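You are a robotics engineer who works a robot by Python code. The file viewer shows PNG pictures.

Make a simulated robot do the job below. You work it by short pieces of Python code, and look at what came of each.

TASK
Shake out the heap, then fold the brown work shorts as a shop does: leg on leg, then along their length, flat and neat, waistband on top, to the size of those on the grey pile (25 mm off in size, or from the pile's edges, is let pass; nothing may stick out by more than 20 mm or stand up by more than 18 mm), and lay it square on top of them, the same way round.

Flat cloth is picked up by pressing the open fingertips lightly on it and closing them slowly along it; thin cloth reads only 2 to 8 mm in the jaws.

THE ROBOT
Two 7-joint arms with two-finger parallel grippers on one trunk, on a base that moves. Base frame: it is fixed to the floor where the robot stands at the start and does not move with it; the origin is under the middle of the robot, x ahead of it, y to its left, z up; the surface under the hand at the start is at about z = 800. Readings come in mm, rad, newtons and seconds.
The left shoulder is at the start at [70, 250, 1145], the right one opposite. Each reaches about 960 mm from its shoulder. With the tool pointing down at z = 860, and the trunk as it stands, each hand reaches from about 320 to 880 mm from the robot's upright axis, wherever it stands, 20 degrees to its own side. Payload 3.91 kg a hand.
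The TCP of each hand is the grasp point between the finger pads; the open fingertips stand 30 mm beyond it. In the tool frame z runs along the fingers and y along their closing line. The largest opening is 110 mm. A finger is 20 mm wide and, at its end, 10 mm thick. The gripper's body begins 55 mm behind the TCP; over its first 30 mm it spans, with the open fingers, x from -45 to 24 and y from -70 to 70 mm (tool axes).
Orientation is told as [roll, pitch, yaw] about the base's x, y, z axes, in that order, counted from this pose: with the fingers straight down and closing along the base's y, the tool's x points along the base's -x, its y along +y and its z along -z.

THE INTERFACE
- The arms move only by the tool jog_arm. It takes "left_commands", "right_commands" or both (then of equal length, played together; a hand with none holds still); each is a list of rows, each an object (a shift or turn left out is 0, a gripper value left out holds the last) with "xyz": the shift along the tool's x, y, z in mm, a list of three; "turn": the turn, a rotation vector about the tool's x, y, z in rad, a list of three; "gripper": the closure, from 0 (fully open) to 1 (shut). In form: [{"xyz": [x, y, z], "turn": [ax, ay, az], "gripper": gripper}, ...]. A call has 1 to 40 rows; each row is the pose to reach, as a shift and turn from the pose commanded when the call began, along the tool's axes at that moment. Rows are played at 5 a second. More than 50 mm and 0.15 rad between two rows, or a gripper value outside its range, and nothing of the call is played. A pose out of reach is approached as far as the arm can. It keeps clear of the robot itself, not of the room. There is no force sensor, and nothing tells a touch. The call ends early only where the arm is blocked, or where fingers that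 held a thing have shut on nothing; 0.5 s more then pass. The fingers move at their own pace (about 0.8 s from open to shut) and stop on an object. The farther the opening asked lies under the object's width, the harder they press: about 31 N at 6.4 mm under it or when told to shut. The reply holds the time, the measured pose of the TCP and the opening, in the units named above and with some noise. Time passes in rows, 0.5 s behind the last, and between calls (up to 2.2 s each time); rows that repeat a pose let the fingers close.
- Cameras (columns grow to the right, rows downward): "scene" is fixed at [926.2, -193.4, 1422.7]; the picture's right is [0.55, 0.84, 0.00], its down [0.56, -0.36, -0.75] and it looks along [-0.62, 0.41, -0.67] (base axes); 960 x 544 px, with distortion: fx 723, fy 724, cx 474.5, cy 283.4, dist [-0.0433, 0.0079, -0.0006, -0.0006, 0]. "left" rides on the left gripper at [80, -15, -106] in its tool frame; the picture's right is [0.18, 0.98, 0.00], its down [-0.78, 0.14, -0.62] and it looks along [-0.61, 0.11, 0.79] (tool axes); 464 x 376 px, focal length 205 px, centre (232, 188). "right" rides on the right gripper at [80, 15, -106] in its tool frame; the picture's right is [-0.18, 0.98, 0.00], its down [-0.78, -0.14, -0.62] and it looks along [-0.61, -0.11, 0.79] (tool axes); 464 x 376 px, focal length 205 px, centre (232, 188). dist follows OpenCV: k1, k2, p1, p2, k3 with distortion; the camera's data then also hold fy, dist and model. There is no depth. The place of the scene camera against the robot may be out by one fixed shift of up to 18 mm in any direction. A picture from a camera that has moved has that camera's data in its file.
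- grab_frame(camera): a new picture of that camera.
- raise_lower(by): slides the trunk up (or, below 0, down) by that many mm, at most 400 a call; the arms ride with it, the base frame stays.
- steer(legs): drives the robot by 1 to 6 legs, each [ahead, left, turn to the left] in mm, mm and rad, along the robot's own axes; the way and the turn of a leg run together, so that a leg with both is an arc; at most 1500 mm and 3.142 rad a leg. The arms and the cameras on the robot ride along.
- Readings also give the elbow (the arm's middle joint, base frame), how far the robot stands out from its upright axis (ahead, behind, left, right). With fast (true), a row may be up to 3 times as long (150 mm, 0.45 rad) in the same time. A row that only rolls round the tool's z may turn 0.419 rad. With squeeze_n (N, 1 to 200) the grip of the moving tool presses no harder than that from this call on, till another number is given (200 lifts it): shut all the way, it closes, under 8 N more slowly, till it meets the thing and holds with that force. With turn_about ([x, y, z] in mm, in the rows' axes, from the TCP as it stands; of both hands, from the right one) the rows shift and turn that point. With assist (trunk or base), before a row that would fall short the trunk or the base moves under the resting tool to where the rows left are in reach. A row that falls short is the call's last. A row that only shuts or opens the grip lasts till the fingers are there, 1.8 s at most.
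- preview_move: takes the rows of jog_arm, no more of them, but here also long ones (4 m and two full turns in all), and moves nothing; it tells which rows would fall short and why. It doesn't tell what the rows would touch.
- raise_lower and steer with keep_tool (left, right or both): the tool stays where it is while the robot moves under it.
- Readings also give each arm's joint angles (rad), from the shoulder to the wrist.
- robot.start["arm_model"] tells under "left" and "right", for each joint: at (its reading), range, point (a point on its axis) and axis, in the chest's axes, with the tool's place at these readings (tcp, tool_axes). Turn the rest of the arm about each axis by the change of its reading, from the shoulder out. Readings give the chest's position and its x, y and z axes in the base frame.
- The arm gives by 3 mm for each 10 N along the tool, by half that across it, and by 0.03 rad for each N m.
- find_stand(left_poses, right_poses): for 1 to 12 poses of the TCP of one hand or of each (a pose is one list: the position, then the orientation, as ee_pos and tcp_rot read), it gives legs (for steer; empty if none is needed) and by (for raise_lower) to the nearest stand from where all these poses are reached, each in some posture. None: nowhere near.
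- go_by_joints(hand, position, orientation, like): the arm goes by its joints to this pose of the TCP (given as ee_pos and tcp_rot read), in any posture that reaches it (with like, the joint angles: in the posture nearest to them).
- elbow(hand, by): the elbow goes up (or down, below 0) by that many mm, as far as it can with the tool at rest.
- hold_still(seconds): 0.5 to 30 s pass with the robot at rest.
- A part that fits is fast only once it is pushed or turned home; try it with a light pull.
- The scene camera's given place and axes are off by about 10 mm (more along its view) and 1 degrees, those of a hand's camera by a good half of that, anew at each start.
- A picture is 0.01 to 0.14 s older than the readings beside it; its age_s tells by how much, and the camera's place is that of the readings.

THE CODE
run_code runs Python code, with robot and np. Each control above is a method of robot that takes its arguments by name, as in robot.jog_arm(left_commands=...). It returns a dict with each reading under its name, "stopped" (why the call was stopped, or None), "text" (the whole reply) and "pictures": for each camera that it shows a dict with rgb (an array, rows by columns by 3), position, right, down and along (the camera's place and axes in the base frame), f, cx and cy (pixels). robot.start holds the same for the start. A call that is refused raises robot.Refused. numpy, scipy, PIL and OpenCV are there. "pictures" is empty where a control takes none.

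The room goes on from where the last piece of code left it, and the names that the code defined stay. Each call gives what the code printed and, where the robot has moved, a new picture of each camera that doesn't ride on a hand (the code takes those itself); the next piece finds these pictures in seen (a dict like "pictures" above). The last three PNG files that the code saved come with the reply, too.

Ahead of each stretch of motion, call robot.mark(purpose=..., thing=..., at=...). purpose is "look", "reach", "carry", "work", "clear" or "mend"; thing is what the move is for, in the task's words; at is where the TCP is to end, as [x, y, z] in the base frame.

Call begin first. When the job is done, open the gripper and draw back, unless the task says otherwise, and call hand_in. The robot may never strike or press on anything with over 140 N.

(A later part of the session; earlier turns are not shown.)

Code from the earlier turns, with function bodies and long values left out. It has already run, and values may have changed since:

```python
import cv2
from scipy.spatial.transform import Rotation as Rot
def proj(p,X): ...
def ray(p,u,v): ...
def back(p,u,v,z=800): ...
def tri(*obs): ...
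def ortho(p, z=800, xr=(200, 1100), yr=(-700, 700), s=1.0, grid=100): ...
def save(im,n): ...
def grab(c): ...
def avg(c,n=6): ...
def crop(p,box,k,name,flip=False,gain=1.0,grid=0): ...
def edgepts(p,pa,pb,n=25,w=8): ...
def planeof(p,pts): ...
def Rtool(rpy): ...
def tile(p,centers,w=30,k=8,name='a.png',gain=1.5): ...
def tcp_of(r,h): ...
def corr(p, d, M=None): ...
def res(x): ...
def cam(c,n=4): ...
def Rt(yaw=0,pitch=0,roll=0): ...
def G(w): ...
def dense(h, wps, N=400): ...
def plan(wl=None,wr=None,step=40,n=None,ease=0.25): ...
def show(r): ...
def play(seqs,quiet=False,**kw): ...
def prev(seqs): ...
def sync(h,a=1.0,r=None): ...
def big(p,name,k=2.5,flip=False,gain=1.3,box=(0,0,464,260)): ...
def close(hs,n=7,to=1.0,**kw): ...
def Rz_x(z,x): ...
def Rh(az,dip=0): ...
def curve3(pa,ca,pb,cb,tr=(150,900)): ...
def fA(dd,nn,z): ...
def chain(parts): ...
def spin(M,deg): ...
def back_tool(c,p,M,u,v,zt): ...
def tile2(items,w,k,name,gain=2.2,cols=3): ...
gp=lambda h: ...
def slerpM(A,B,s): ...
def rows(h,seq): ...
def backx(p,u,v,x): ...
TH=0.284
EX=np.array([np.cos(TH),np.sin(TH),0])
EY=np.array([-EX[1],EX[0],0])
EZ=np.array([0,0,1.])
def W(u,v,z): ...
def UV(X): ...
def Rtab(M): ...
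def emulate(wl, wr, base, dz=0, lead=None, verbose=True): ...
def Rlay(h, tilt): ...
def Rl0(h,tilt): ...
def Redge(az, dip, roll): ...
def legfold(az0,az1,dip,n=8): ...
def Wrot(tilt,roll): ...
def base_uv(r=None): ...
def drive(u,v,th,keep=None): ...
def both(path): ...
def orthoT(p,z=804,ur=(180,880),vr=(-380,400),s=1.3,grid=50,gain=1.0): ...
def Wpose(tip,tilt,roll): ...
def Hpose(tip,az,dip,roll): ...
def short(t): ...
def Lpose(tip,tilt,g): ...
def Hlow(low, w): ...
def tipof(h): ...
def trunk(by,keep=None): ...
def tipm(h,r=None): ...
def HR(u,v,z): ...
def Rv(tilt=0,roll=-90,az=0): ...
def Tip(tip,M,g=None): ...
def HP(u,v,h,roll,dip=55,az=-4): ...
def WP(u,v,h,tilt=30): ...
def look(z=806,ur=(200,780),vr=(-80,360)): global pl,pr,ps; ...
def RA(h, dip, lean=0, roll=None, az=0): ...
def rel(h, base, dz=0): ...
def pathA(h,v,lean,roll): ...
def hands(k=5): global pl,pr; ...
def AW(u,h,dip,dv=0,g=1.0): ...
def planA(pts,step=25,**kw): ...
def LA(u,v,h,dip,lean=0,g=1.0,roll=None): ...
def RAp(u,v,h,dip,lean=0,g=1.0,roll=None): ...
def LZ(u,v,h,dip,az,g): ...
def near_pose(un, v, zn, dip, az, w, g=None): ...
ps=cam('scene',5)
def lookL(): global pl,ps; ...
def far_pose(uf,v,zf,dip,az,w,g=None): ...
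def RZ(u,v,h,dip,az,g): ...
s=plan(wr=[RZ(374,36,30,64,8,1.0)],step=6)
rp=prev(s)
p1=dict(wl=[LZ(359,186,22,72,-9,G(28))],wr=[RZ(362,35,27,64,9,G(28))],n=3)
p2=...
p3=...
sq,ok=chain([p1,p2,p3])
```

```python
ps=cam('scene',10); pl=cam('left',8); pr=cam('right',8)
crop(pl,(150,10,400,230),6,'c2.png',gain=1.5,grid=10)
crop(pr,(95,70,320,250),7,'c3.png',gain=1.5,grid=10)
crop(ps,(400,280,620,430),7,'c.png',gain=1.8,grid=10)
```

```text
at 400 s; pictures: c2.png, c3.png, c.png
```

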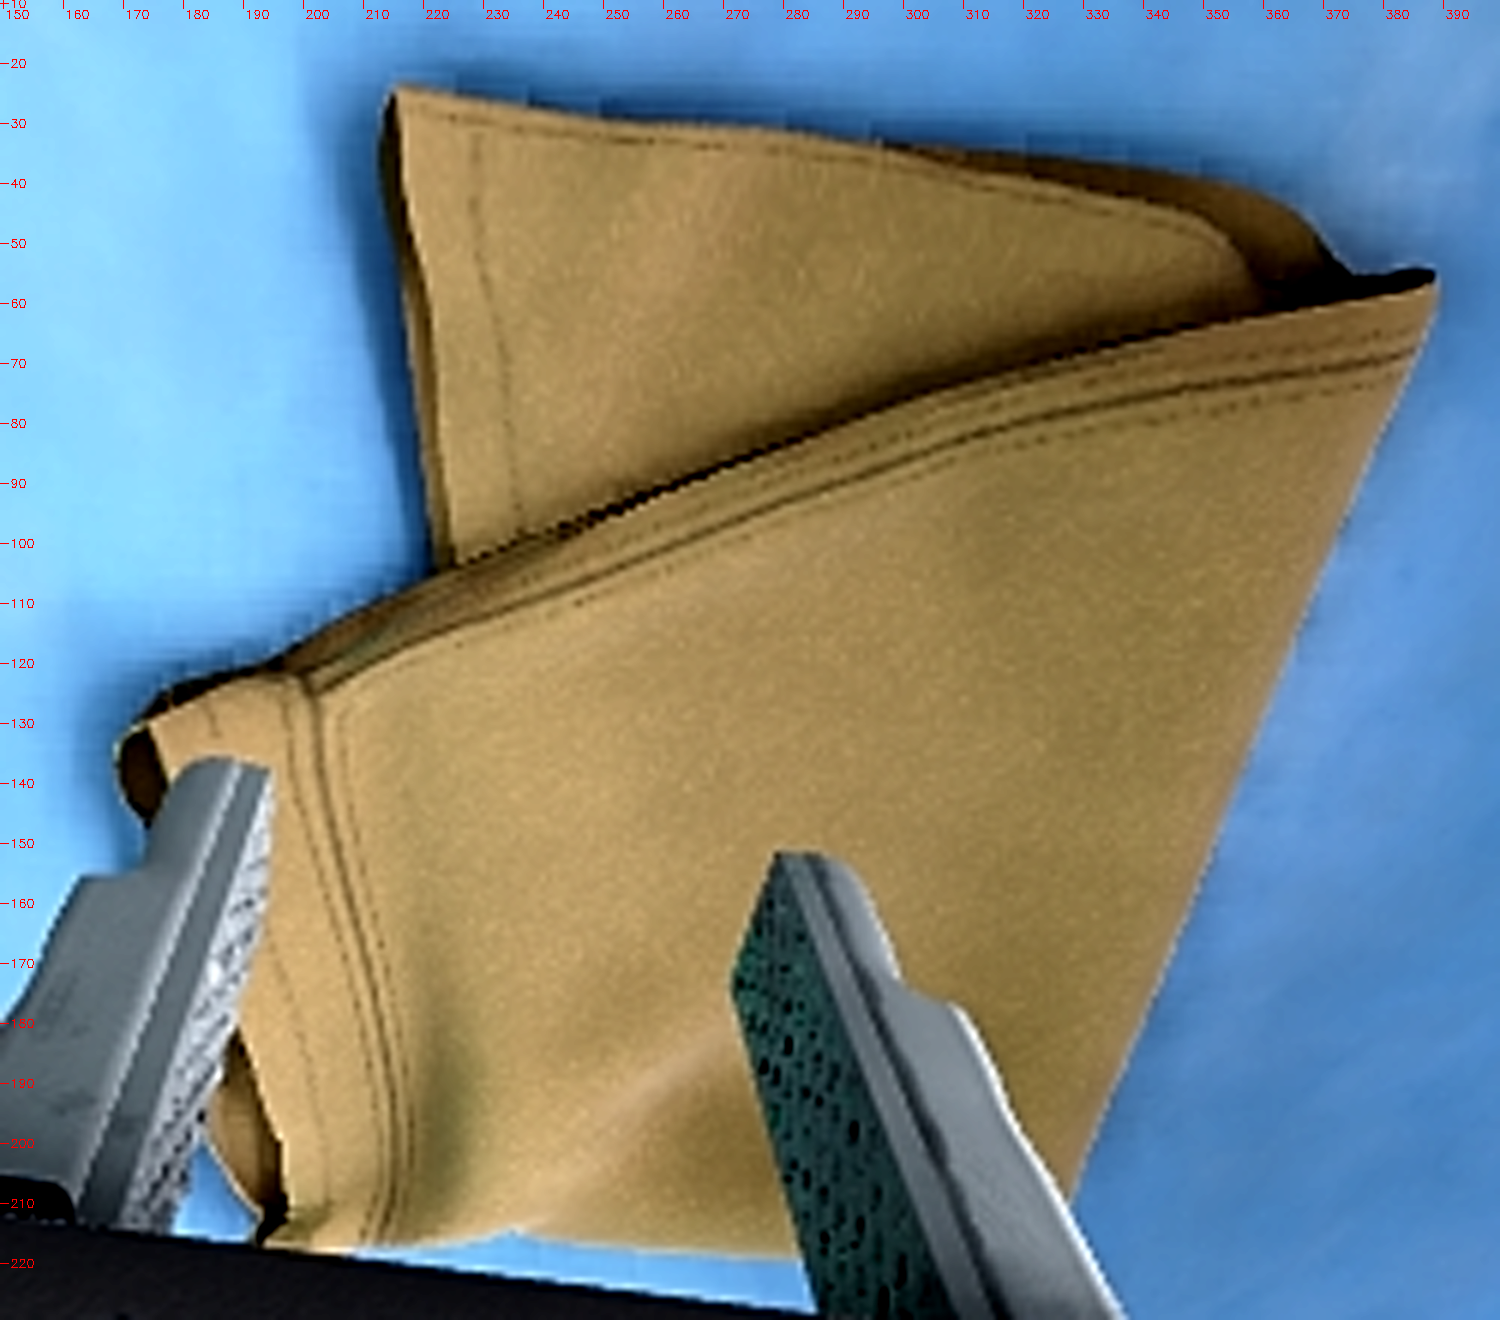

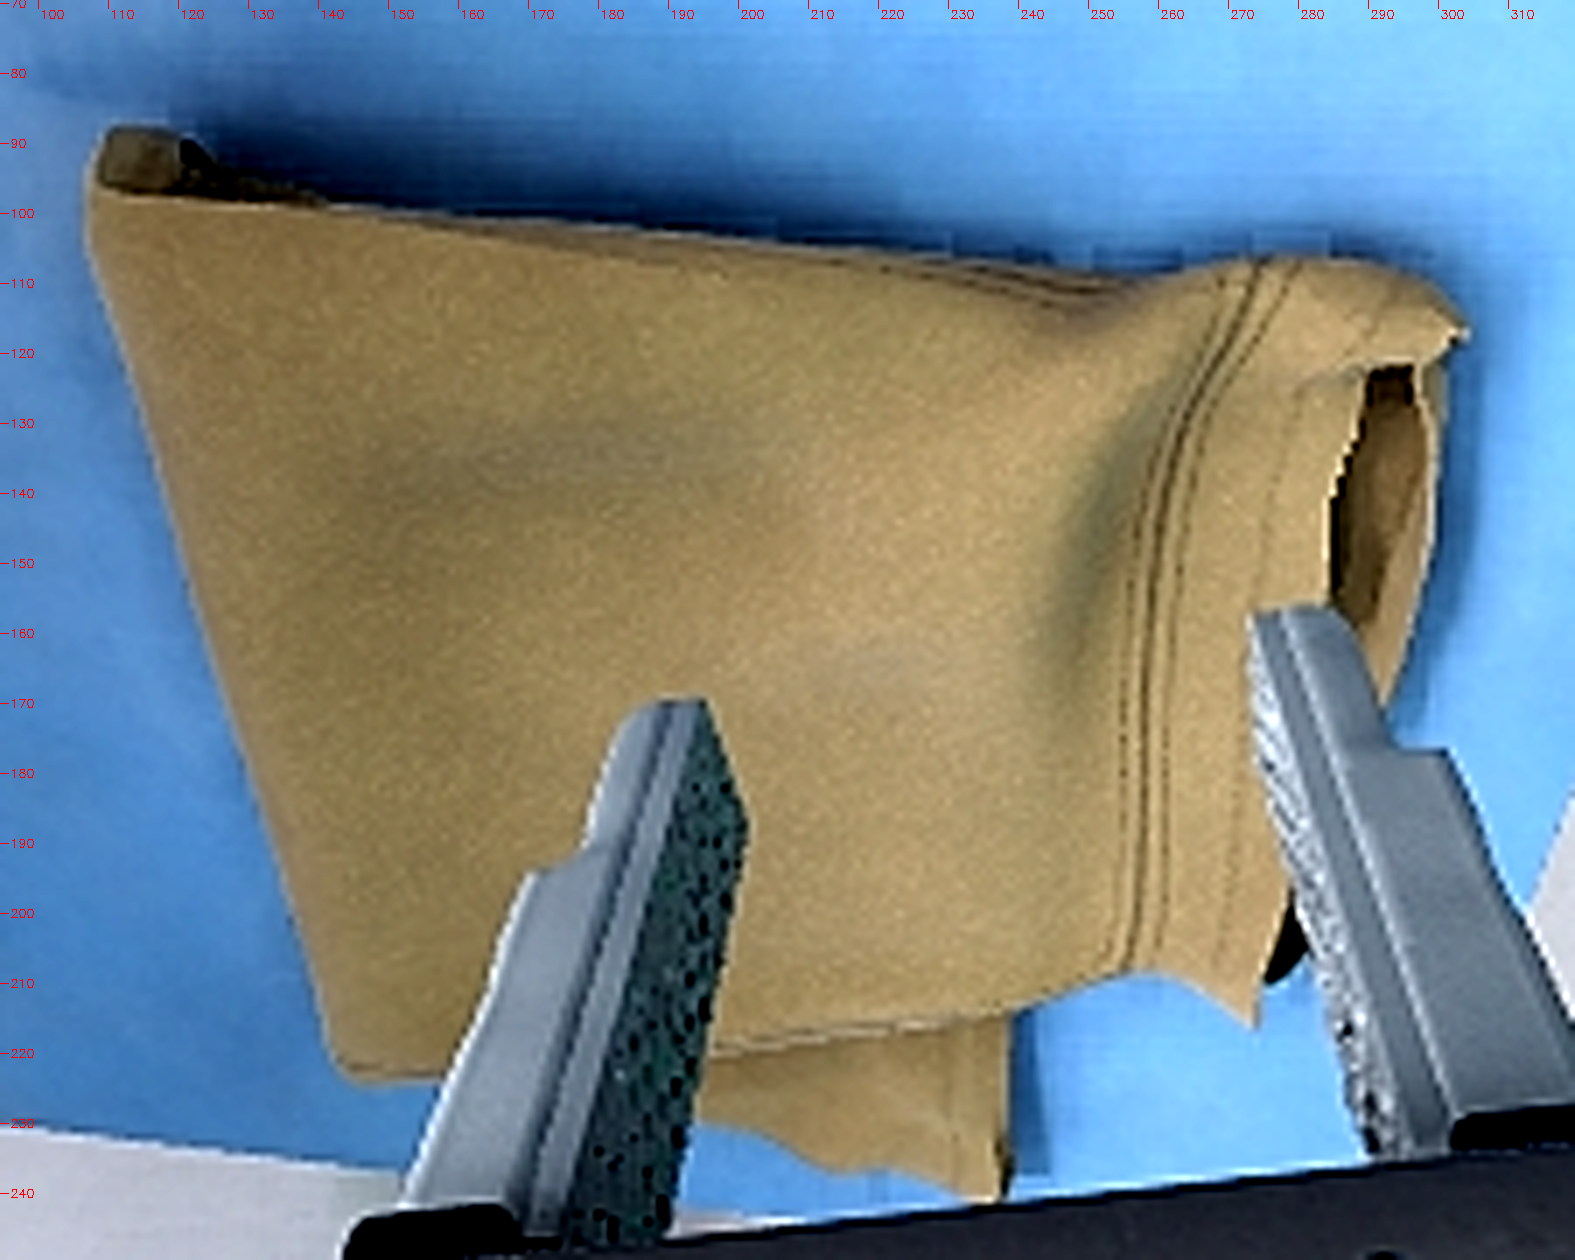

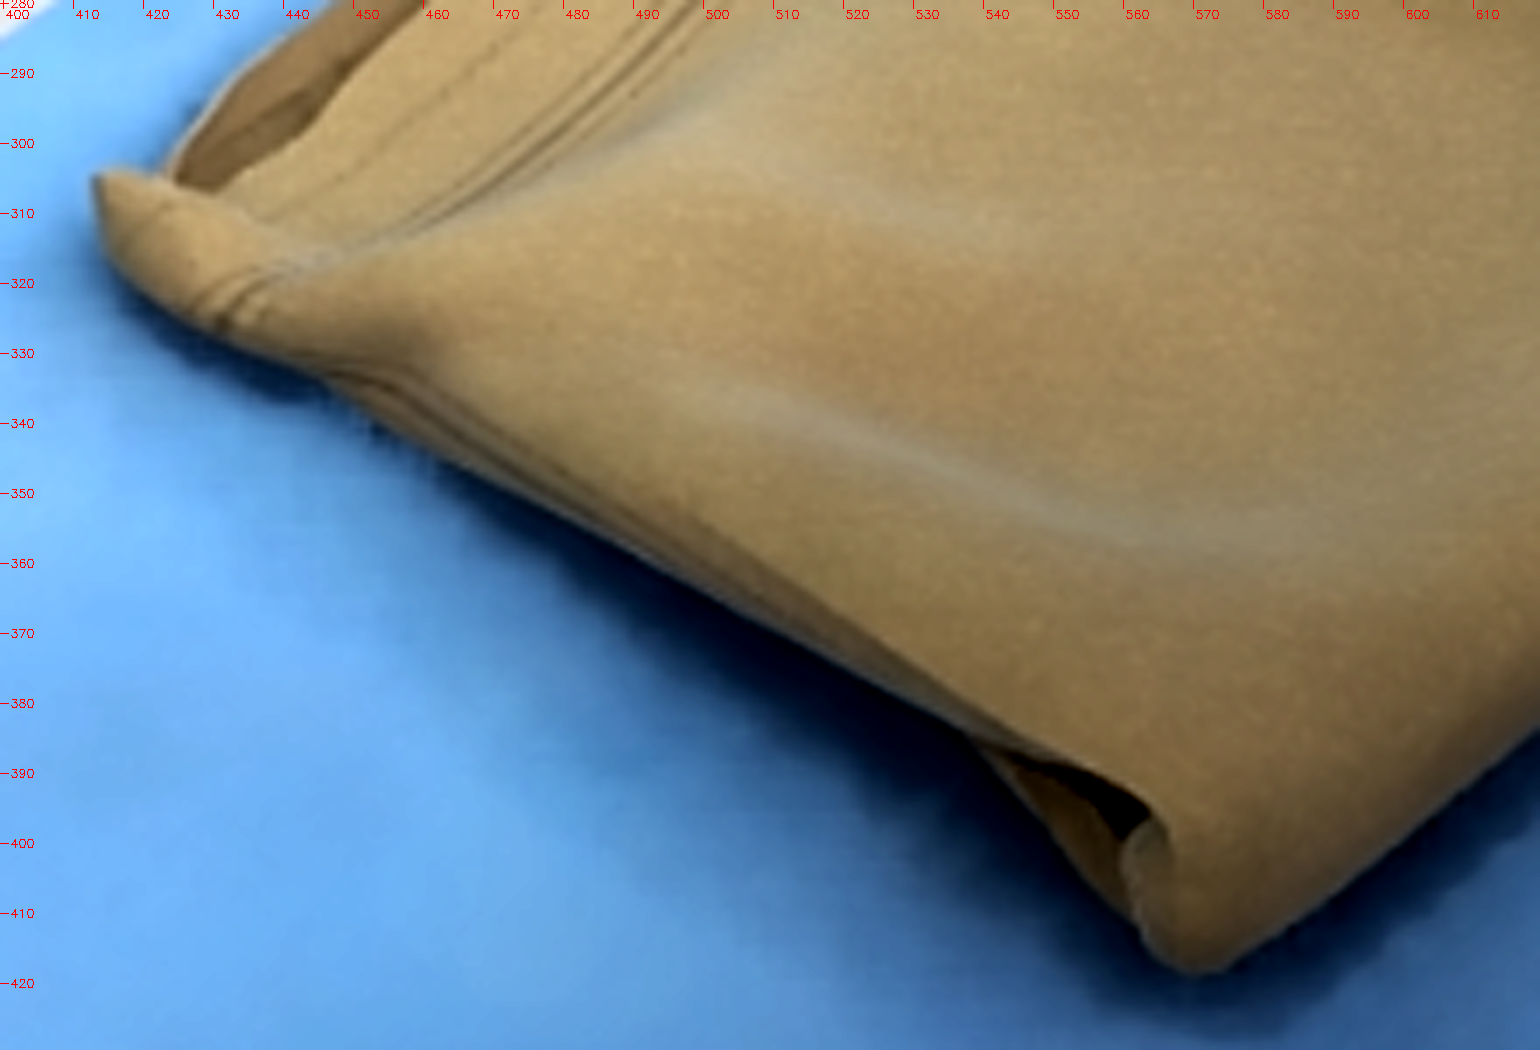

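```python
for n,o in dict(wcorner=((ps,506,237),(pl,174,131),(pr,274,216)),wseam=((ps,523,255),(pl,200,122),(pr,256,208)),cend=((ps,413,305),(pr,304,117),(pl,192,217)),hem=((ps,585,227),(pl,215.5,24),(pr,237,242)),cfold=((ps,565,396),(pr,113,97.5))).items():
    X,e=tri(*o); print(n,UV(X).round(),e)
from scipy.ndimage import gaussian_filter as gf
def sweep(pa,pb,ur,vr,zs,s=1.0,win=9,hp=3.0,offs=(-2,-1,0,1,2)):
    us=np.arange(ur[1],ur[0],-1/s); vs=np.arange(vr[1],vr[0],-1/s); V,U=np.meshgrid(vs,us)
    ga=np.log(pa['rgb'].astype(np.float32).mean(2)+5); gb=np.log(pb['rgb'].astype(np.float32).mean(2)+5)
    C=np.zeros((len(offs),len(zs))+U.shape,np.float32)
    def nrm(g,p,P):
        uv=proj(p,P).astype(np.float32); im=cv2.remap(g,uv[...,0],uv[...,1],cv2.INTER_CUBIC)
        im=gf(im,0.8*s)-gf(im,hp*s); return im/np.sqrt(gf(im*im,4*s)+1e-6)
    for j,z in enumerate(zs):
        P=U[...,None]*EX+V[...,None]*EY+z*EZ
        A=nrm(ga,pa,P); B=nrm(gb,pb,P)
        for i,o in enumerate(offs):
            C[i,j]=gf(A*np.roll(B,int(round(o*s)),0),win*s)
    return C,U,V
zs=np.arange(798,862,1.0)
C,U_,V_=sweep(pl,pr,(330,630),(-20,310),zs,offs=(-4,-3,-2,-1,0,1,2,3,4))
print([round(float(C[i].max(0)[40:260,70:300].mean()),3) for i in range(9)])
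i=int(np.argmax([C[i].max(0)[40:260,70:300].mean() for i in range(9)]))
Z=zs[C[i].argmax(0)]; Q=C[i].max(0)
im=cv2.applyColorMap(np.clip((Z-798)*4,0,255).astype(np.uint8),cv2.COLORMAP_JET)[...,::-1].copy(); im[Q<0.15]=0
save(np.hstack([cv2.resize(im,None,fx=2.5,fy=2.5,interpolation=cv2.INTER_NEAREST),cv2.resize(np.dstack([np.clip(Q*400,0,255).astype(np.uint8)]*3),None,fx=2.5,fy=2.5)]),'z.png')
np.set_printoptions(linewidth=200)
print(V_[0,10::20].round().astype(int)); 
for k in range(10,300,20): print(int(U_[k,0]),np.where(Q[k,10::20]>0.15,Z[k,10::20]-800,-9).astype(int))
```

```text
wcorner [353. 192. 826.] [array([0.4, 0.9]), array([0.6, 0.2]), array([0.9, 0.7])]
wseam [385. 194. 808.] [array([1.7, 1.5]), array([-0.3,  1.1]), array([1.1, 0.8])]
cend [345.  19. 814.] [array([1.5, 1.9]), array([-0.5,  0.7]), array([-1.5,  1.1])]
hem [415. 296. 813.] [array([0.4, 1.2]), array([0.6, 0.6]), array([0.7, 0.8])]
cfold [582.   4. 838.] [array([-0.6,  0.5]), array([-0.2,  0.7])]
[0.163, 0.162, 0.162, 0.176, 0.21, 0.23, 0.199, 0.159, 0.155]
[300 280 260 240 220 200 180 160 140 120 100  80  60  40  20   0]
620 [55 39 13 11 10  2  1 22  0  0  5  0  9  5  4 -9]
600 [28 -9 14 -9 -9  2 22 22 22 60 53 13 18 11 12 56]
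580 [-9 58 58 -9 -9 36 20 21 14 22 24 -9 -9 -9 -9 -9]
560 [-9 -9 55 -9 -9 -9 -9 11 13 14 -9 48 -9 -9 -9 -9]
540 [-9 -9 -9 -9 -9 -9 11 10  9  9 10  5 -9 -9 -9 -9]
520 [-9 -9 -9 -9 -9 -9 -9 -9 -9 -9 43 -9 -9 -9 -9 -9]
500 [-9 -9 -9 12 -9 -9 -9 -9 -9 14 -9 -9 -9 -9 30 40]
480 [ 5 -9 61 12 20 11 11 54 52 11 33 -9 14 -9 30 13]
460 [ 6 -9 -9 61  6 12 12 11 11 12 -9 21 19 24 -9 10]
440 [-1 -9 10 61 11 -9 13 13 13 14 11 27 28 -9 31 28]
420 [35 11 15 14 10 17 12 12 12 15 19 27 28 28 -9 -9]
400 [-9 -2 -1  0  5  4  9  8  7  0 -2 -2 17 16 -9  4]
380 [36 43 -9 42 61  2 11  8  6  6  6 -2  6 14 14 46]
360 [43 -9 -9 -9 61 -9  7 -9 45  4  6 -2  8  7 14  8]
340 [27 32 61 33 -9 -9  8 -9 -9 -9 -9 -9  7  4 -9 -9]
at 400 s; pictures: z.png
```

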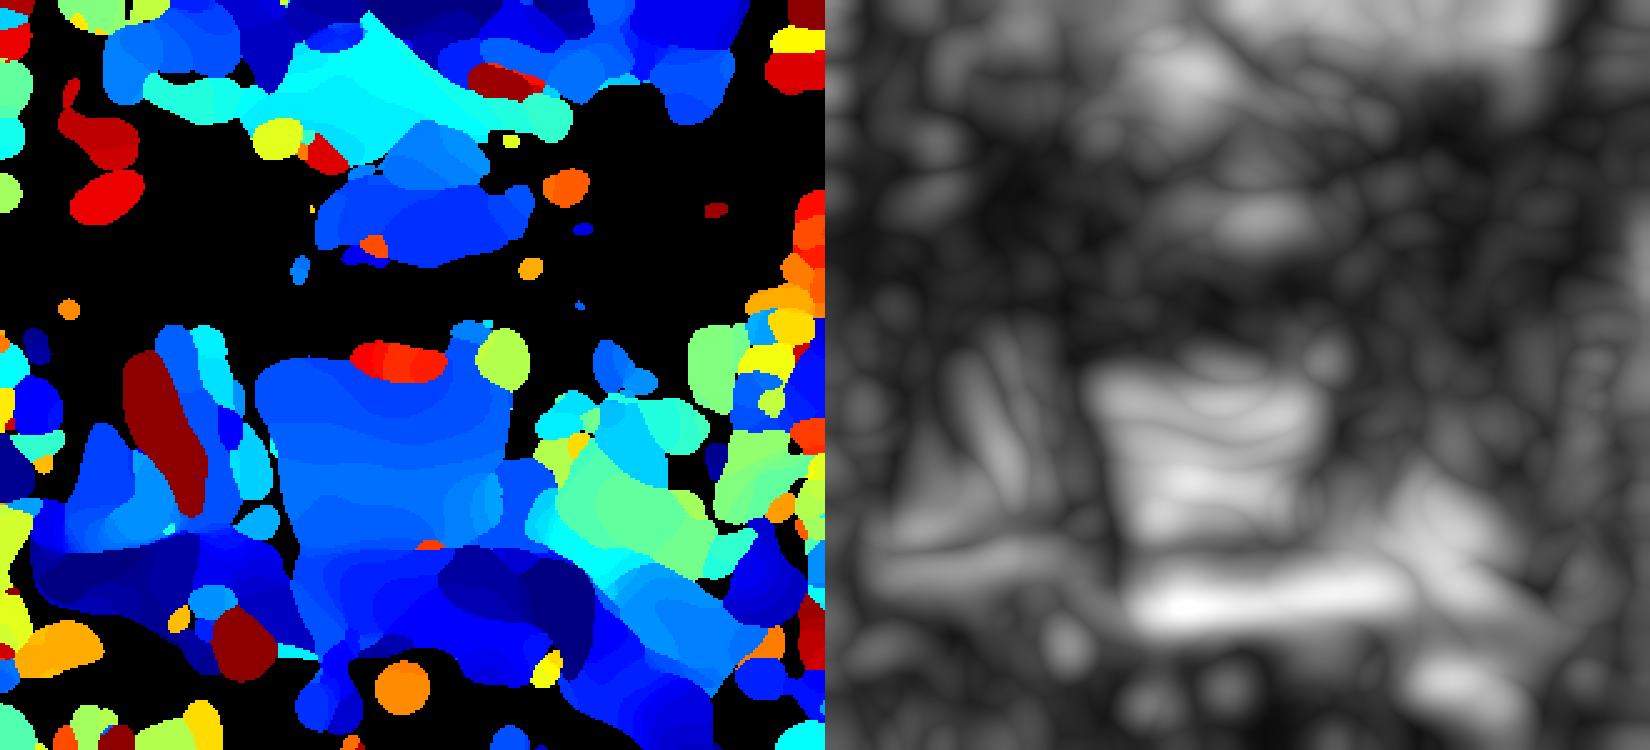

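```python
robot.mark(purpose="work",thing="brown work shorts, pat flat",at=[float(x) for x in RZ(575,14,12,88,2,0)[0]])
p1=dict(wl=[LZ(385,195,70,84,-8,G(30)),LZ(371,187,32,86,-6,G(16))],wr=[RZ(540,15,95,86,6,G(30)),RZ(577,14,48,88,2,G(16))],step=30)
p2=dict(wl=[LZ(369,187,3,86,-6,G(16))],wr=[RZ(578,14,10,88,2,G(16))],step=8)
sq,ok=chain([p1,p2])
if ok:
    r=play({h:sq[0][h]+sq[1][h] for h in ('left','right')}); print(tipm('left'),tipm('right'))
    ps=cam('scene',5); crop(ps,(400,190,720,445),4,'c.png',gain=1.6,grid=10); hands()
```

```text
every row is in reach
left [297.3 281.6 835.8] [  3.5   0.6 -80.2] w 15.3 err [-2.5 -0.9  2.9] [ 0.009  0.011 -0.008] q [ 1.24  0.55 -1.46  2.   -1.92  1.62  2.88]
right [549.6 175.8 844. ] [ -2.7   0.  108.4] w 15.7 err [-0.3  0.7  4. ] [ 0.004 -0.011  0.002] q [ 1.31  0.34 -1.36  1.25 -1.88  1.57  2.41]
t 403.4 stopped None chest [-147.9, 68.5, 1123.0]
[366.149 187.138 805.858] [578.252  14.814 814.033]
at 403 s; pictures: scene, c.png, h.png
```

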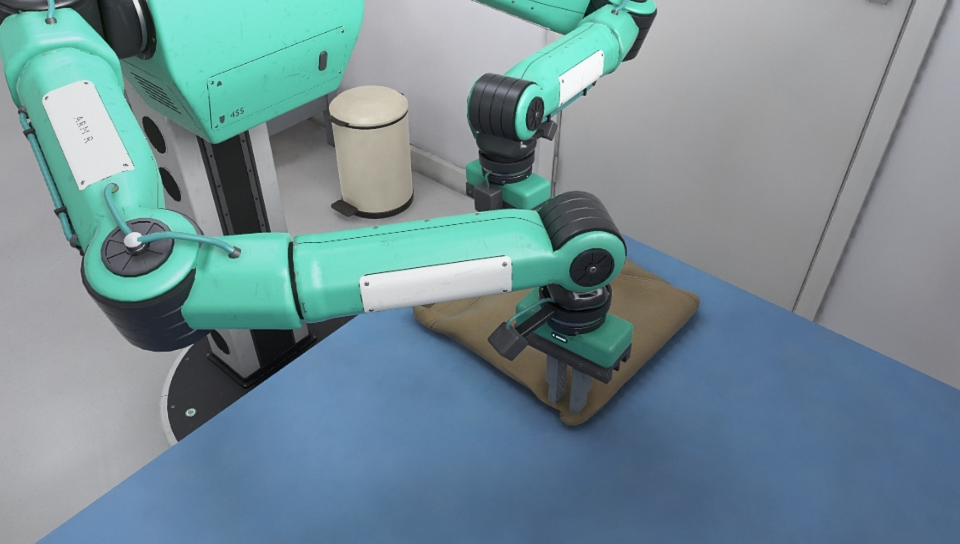

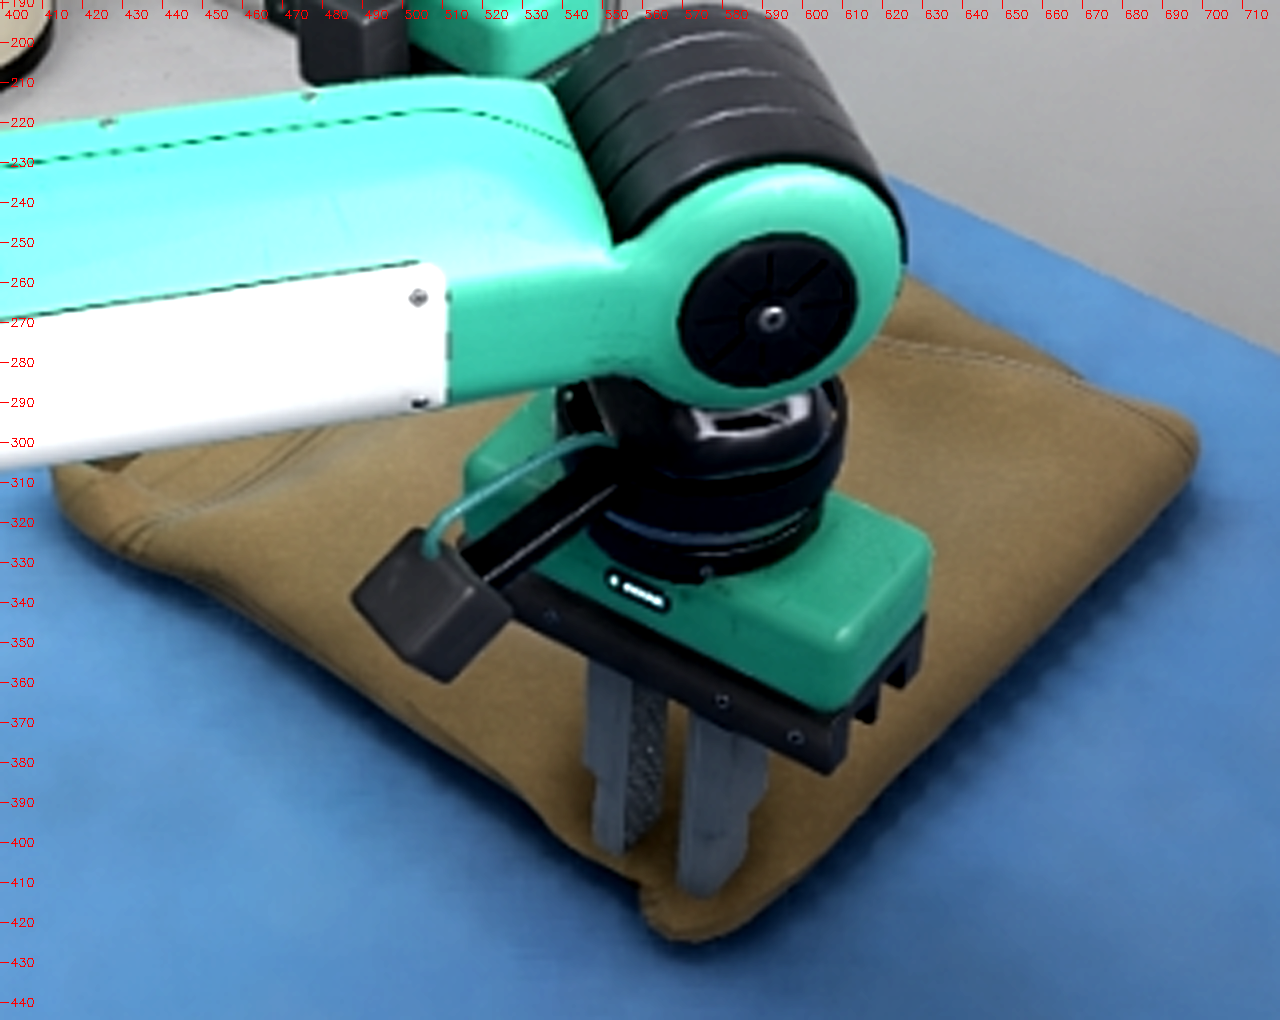

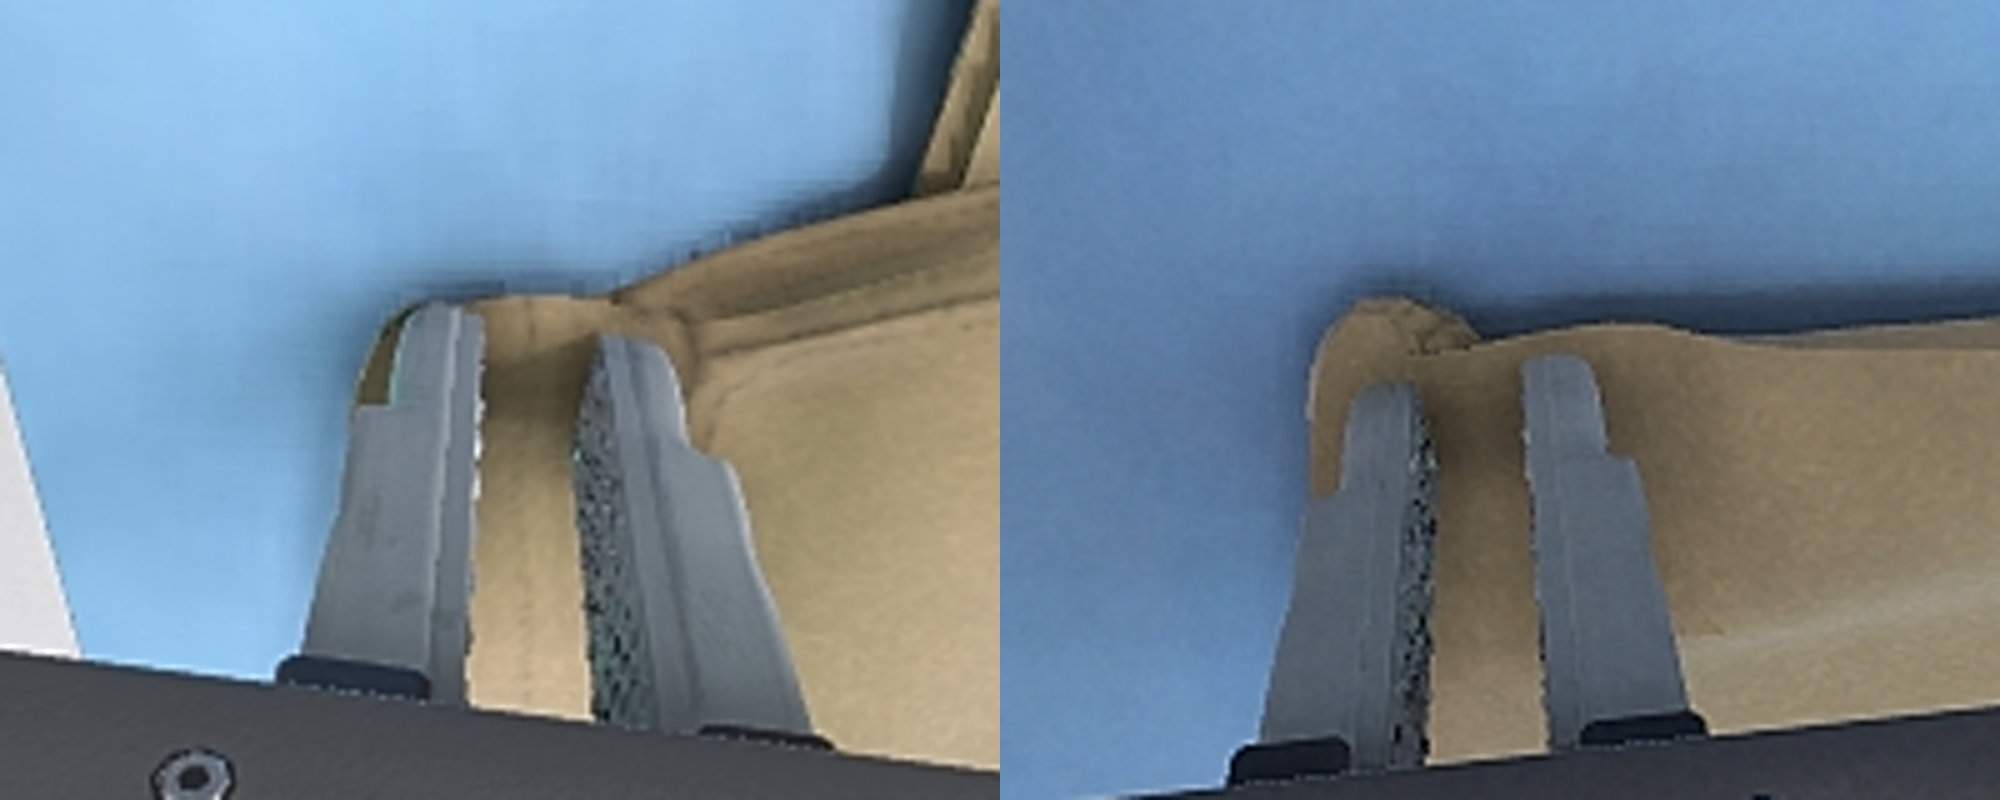

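```python
robot.mark(purpose="reach",thing="folded brown work shorts",at=[float(x) for x in LZ(480,225,150,84,-12,0)[0]])
s=plan(wl=[LZ(369,188,45,86,-6,G(18)),LZ(440,222,140,85,-8,G(60))],wr=[RZ(578,14,55,88,2,G(18)),RZ(520,20,140,86,8,G(60))],step=30)
r=play(s); look(820,(280,700)); crop(ps,(400,190,720,445),4,'c.png',gain=1.6,grid=10)
```

```text
left [356.5 334.  971.9] [  4.1   0.6 -81.8] w 60.3 err [-1.1 -2.   2. ] [ 0.008  0.017 -0.002] q [ 1.44  0.58 -1.29  1.86 -1.7   1.77  2.67]
right [490.5 164.2 969.2] [ -4.4   0.1 114.2] w 60.0 err [-1.2  0.2 -0.7] [ 0.001 -0.007 -0.001] q [ 1.44  0.43 -1.28  1.55 -1.77  1.76  2.51]
t 405.4 stopped None chest [-146.3, 68.8, 1122.8]
at 405 s; pictures: scene, h.png, o3.png, c.png
```

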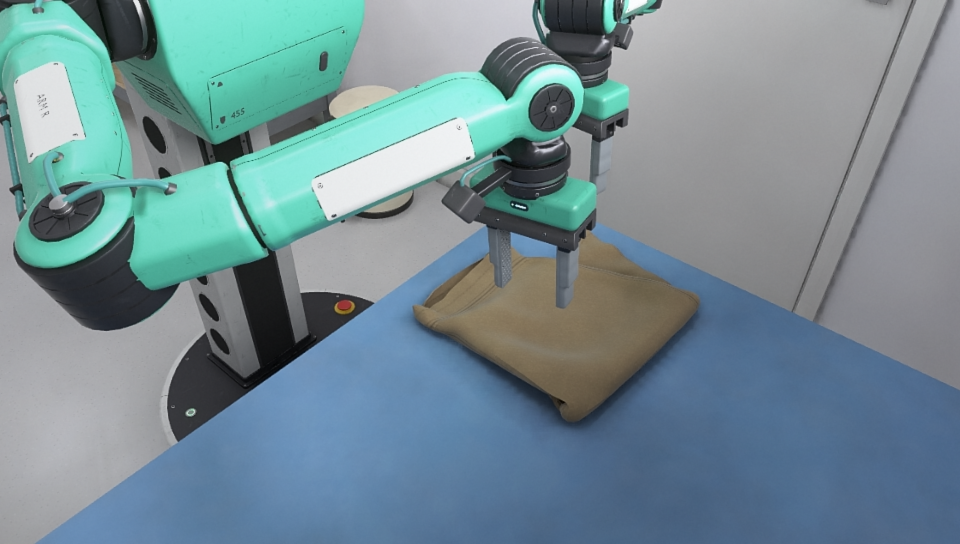

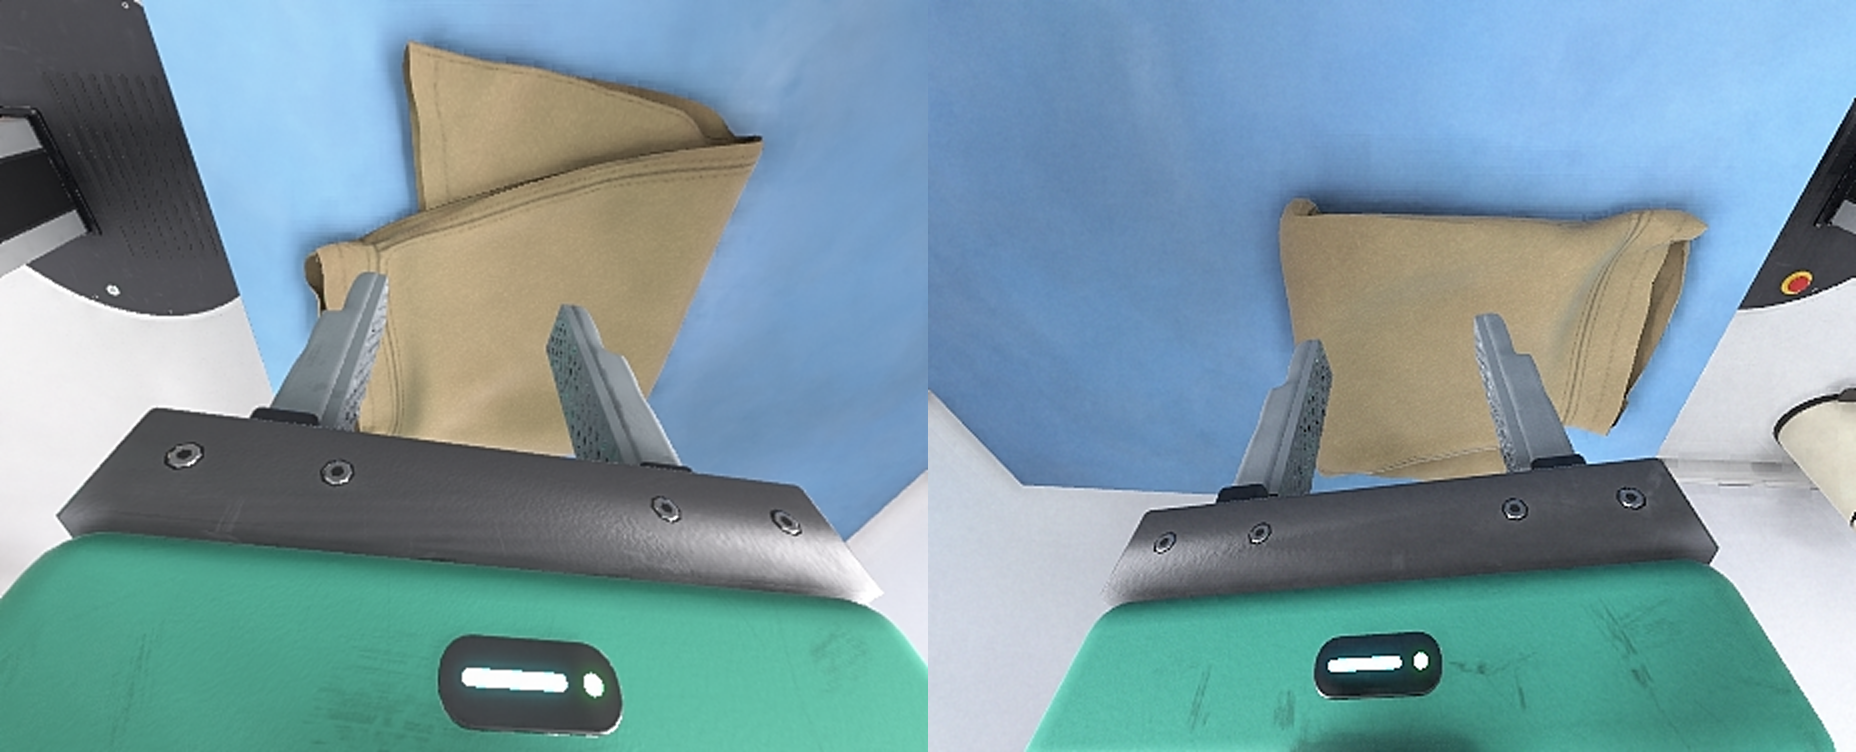

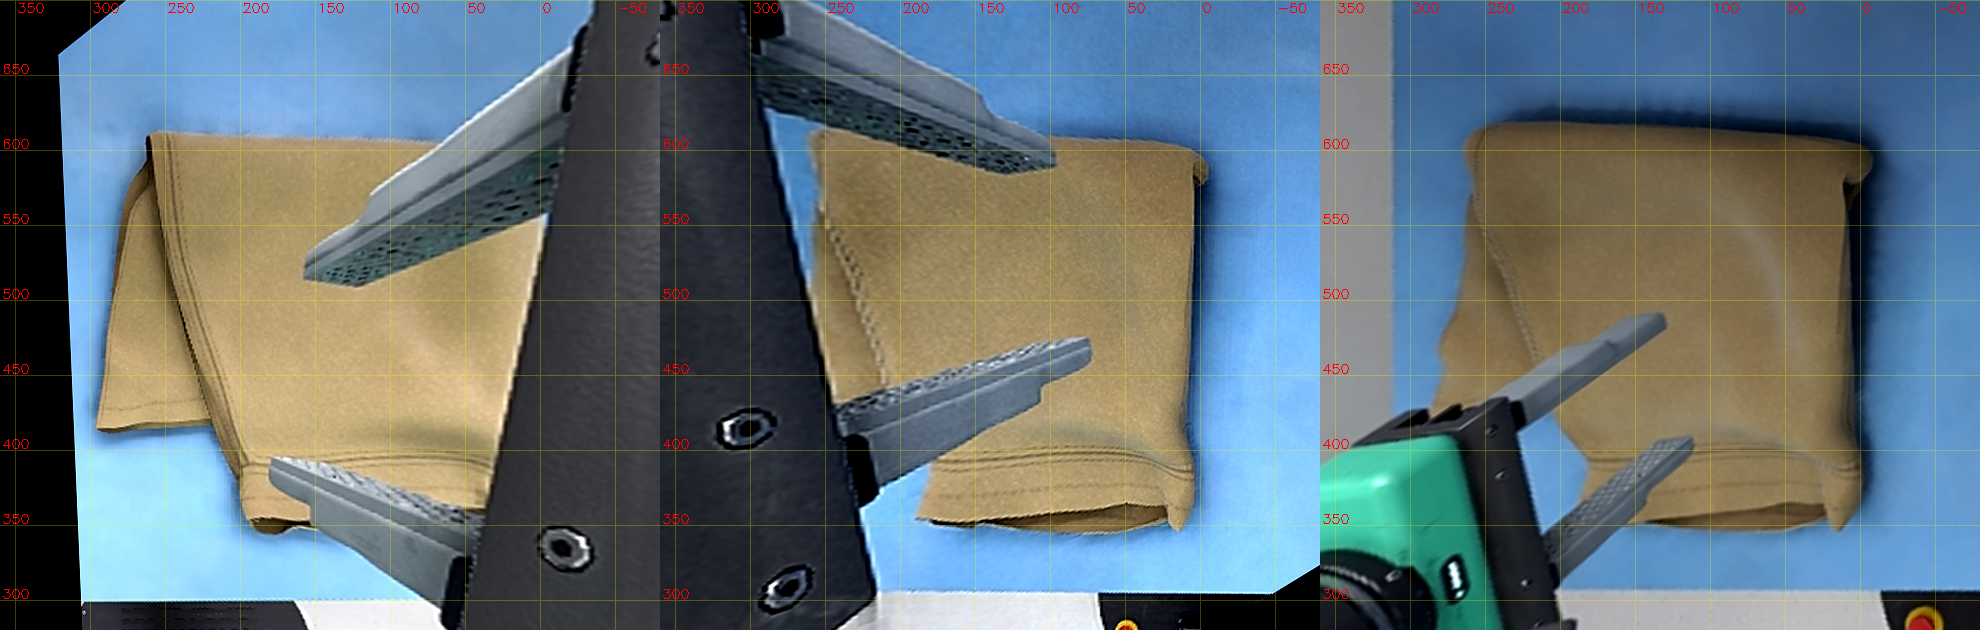

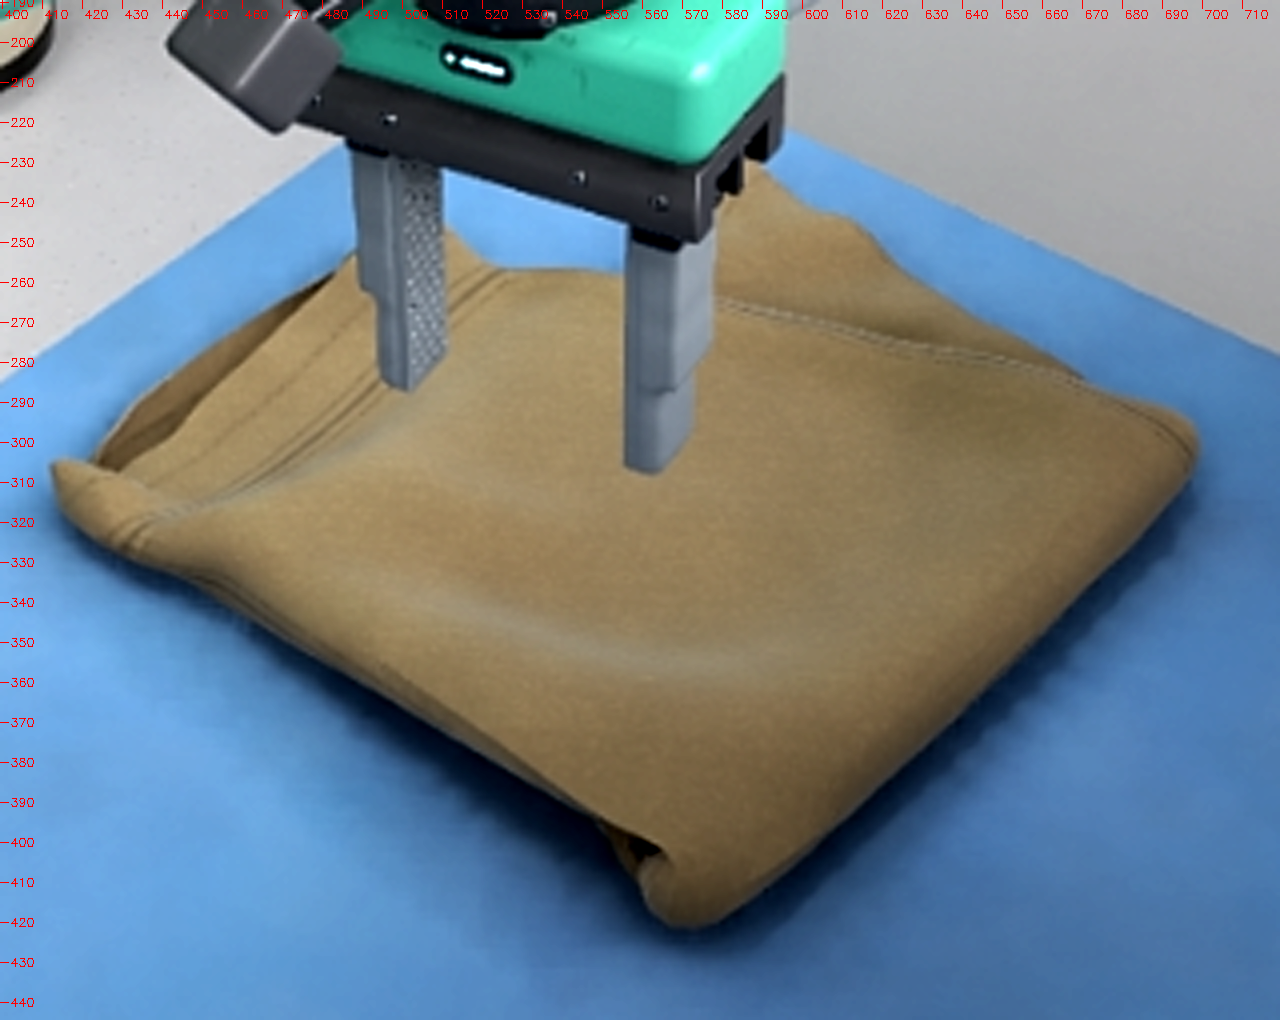

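```python
am=robot.start['arm_model']['left']
print({k:(v if k!='joints' else None) for k,v in am.items()} if isinstance(am,dict) else am)
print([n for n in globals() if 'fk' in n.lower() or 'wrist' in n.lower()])
AZ=-90-np.degrees(TH)
def XT(x,y,z,dip,g=1.0,az=None):
    M=Redge(AZ if az is None else az,dip,-90); return (np.array([x,y,z],float)-30*M[:,2],M,g)
laypts=[(-60,1110,92),(-160,1030,96),(-290,945,102),(-397,838,115)]
WL=[XT(796,y,z,d) for y,z,d in laypts]; WR=[XT(613,y,z,d) for y,z,d in laypts]
def hang(h,base,dz,th):
    # both hands hanging in front of the robot, line turned by th deg against the robot
    pass
res=[]
for (bu,bv,bt) in [(-10,-250,-16),(-10,-350,-16),(-10,-450,-16),(-10,-150,-36),(-10,-250,-36),(-10,-350,-36),(-10,-100,-56),(-10,-200,-56),(-60,-250,-36)]:
  for dz in (0,100):
    # lead-in: pinch pose relative to that base, then turned step by step
    Rn=Rot.from_euler('z',np.radians(bt)).as_matrix()
    def lead(v,k):
        c=W(bu,bv,0)+Rn@W(640,0,1110); a=bt+k*(AZ-bt)
        M=Redge(a,92,-90); off=Rot.from_euler('z',np.radians(a)).as_matrix()@W(0,v,0)
        return (c+off-30*M[:,2],M,1.0)
    t=emulate([lead(92,0),lead(92,0.5)]+WL,[lead(-92,0),lead(-92,0.5)]+WR,(bu,bv,bt),dz)
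    print((bu,bv,bt),dz,short(t)[:300])
```

```text
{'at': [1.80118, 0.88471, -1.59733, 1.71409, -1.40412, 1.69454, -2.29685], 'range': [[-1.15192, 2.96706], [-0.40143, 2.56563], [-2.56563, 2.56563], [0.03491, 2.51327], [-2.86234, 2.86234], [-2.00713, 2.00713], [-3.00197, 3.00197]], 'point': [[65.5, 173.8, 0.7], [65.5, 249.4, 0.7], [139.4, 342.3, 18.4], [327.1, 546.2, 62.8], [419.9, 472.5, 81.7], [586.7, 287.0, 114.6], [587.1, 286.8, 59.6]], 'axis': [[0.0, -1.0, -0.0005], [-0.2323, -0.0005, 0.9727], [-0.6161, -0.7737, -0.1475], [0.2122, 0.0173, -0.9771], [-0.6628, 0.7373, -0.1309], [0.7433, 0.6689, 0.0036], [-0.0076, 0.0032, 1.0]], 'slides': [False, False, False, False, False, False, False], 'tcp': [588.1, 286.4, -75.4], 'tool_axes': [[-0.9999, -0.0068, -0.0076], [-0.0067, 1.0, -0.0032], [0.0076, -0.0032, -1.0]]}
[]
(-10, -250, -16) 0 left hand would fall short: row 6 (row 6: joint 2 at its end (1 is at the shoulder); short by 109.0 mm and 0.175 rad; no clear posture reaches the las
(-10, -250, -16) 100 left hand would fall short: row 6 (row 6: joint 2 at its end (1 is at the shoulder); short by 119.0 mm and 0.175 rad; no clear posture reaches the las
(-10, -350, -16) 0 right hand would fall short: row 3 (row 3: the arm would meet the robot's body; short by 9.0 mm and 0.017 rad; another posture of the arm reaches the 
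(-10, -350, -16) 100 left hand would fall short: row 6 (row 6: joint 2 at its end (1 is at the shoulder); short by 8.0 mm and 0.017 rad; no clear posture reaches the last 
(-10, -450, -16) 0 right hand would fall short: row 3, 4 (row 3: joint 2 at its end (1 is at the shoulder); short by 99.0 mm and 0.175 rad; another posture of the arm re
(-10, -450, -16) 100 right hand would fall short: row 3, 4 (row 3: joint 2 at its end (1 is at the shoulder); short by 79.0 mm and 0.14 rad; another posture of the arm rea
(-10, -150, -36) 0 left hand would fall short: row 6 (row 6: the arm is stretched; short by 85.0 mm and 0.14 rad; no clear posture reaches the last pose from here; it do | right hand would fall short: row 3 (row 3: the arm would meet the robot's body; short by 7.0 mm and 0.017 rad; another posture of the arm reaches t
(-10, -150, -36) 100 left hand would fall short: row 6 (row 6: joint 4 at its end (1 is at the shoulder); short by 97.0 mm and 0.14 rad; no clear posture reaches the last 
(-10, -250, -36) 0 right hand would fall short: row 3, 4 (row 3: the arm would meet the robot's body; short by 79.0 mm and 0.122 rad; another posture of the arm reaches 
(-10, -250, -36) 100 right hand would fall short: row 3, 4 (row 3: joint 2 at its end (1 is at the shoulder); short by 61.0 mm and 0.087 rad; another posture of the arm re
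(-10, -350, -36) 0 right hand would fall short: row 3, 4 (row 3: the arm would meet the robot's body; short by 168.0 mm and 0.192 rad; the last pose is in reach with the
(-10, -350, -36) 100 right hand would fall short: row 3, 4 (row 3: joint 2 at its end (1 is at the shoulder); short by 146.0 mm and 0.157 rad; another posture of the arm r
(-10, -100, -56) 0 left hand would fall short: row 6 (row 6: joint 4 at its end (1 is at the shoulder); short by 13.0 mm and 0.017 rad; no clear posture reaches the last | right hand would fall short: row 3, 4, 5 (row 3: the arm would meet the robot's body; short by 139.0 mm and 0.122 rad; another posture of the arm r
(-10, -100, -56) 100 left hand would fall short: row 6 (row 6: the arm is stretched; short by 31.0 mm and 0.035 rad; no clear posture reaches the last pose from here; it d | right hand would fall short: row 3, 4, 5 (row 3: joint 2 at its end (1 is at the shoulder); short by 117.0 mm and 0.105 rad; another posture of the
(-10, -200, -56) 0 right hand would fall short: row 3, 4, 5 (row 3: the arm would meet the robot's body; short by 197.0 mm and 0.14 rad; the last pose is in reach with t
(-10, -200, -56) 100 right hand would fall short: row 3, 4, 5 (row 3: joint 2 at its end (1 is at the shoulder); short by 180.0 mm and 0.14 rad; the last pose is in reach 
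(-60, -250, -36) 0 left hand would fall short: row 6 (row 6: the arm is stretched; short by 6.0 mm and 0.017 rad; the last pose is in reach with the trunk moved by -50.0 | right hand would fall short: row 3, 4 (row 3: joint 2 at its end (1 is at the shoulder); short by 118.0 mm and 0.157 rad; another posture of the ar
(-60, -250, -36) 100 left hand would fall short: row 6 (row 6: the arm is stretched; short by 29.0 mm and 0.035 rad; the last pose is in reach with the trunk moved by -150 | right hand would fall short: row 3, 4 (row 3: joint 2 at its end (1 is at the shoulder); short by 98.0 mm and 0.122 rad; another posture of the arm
at 405 s; pictures: scene
```

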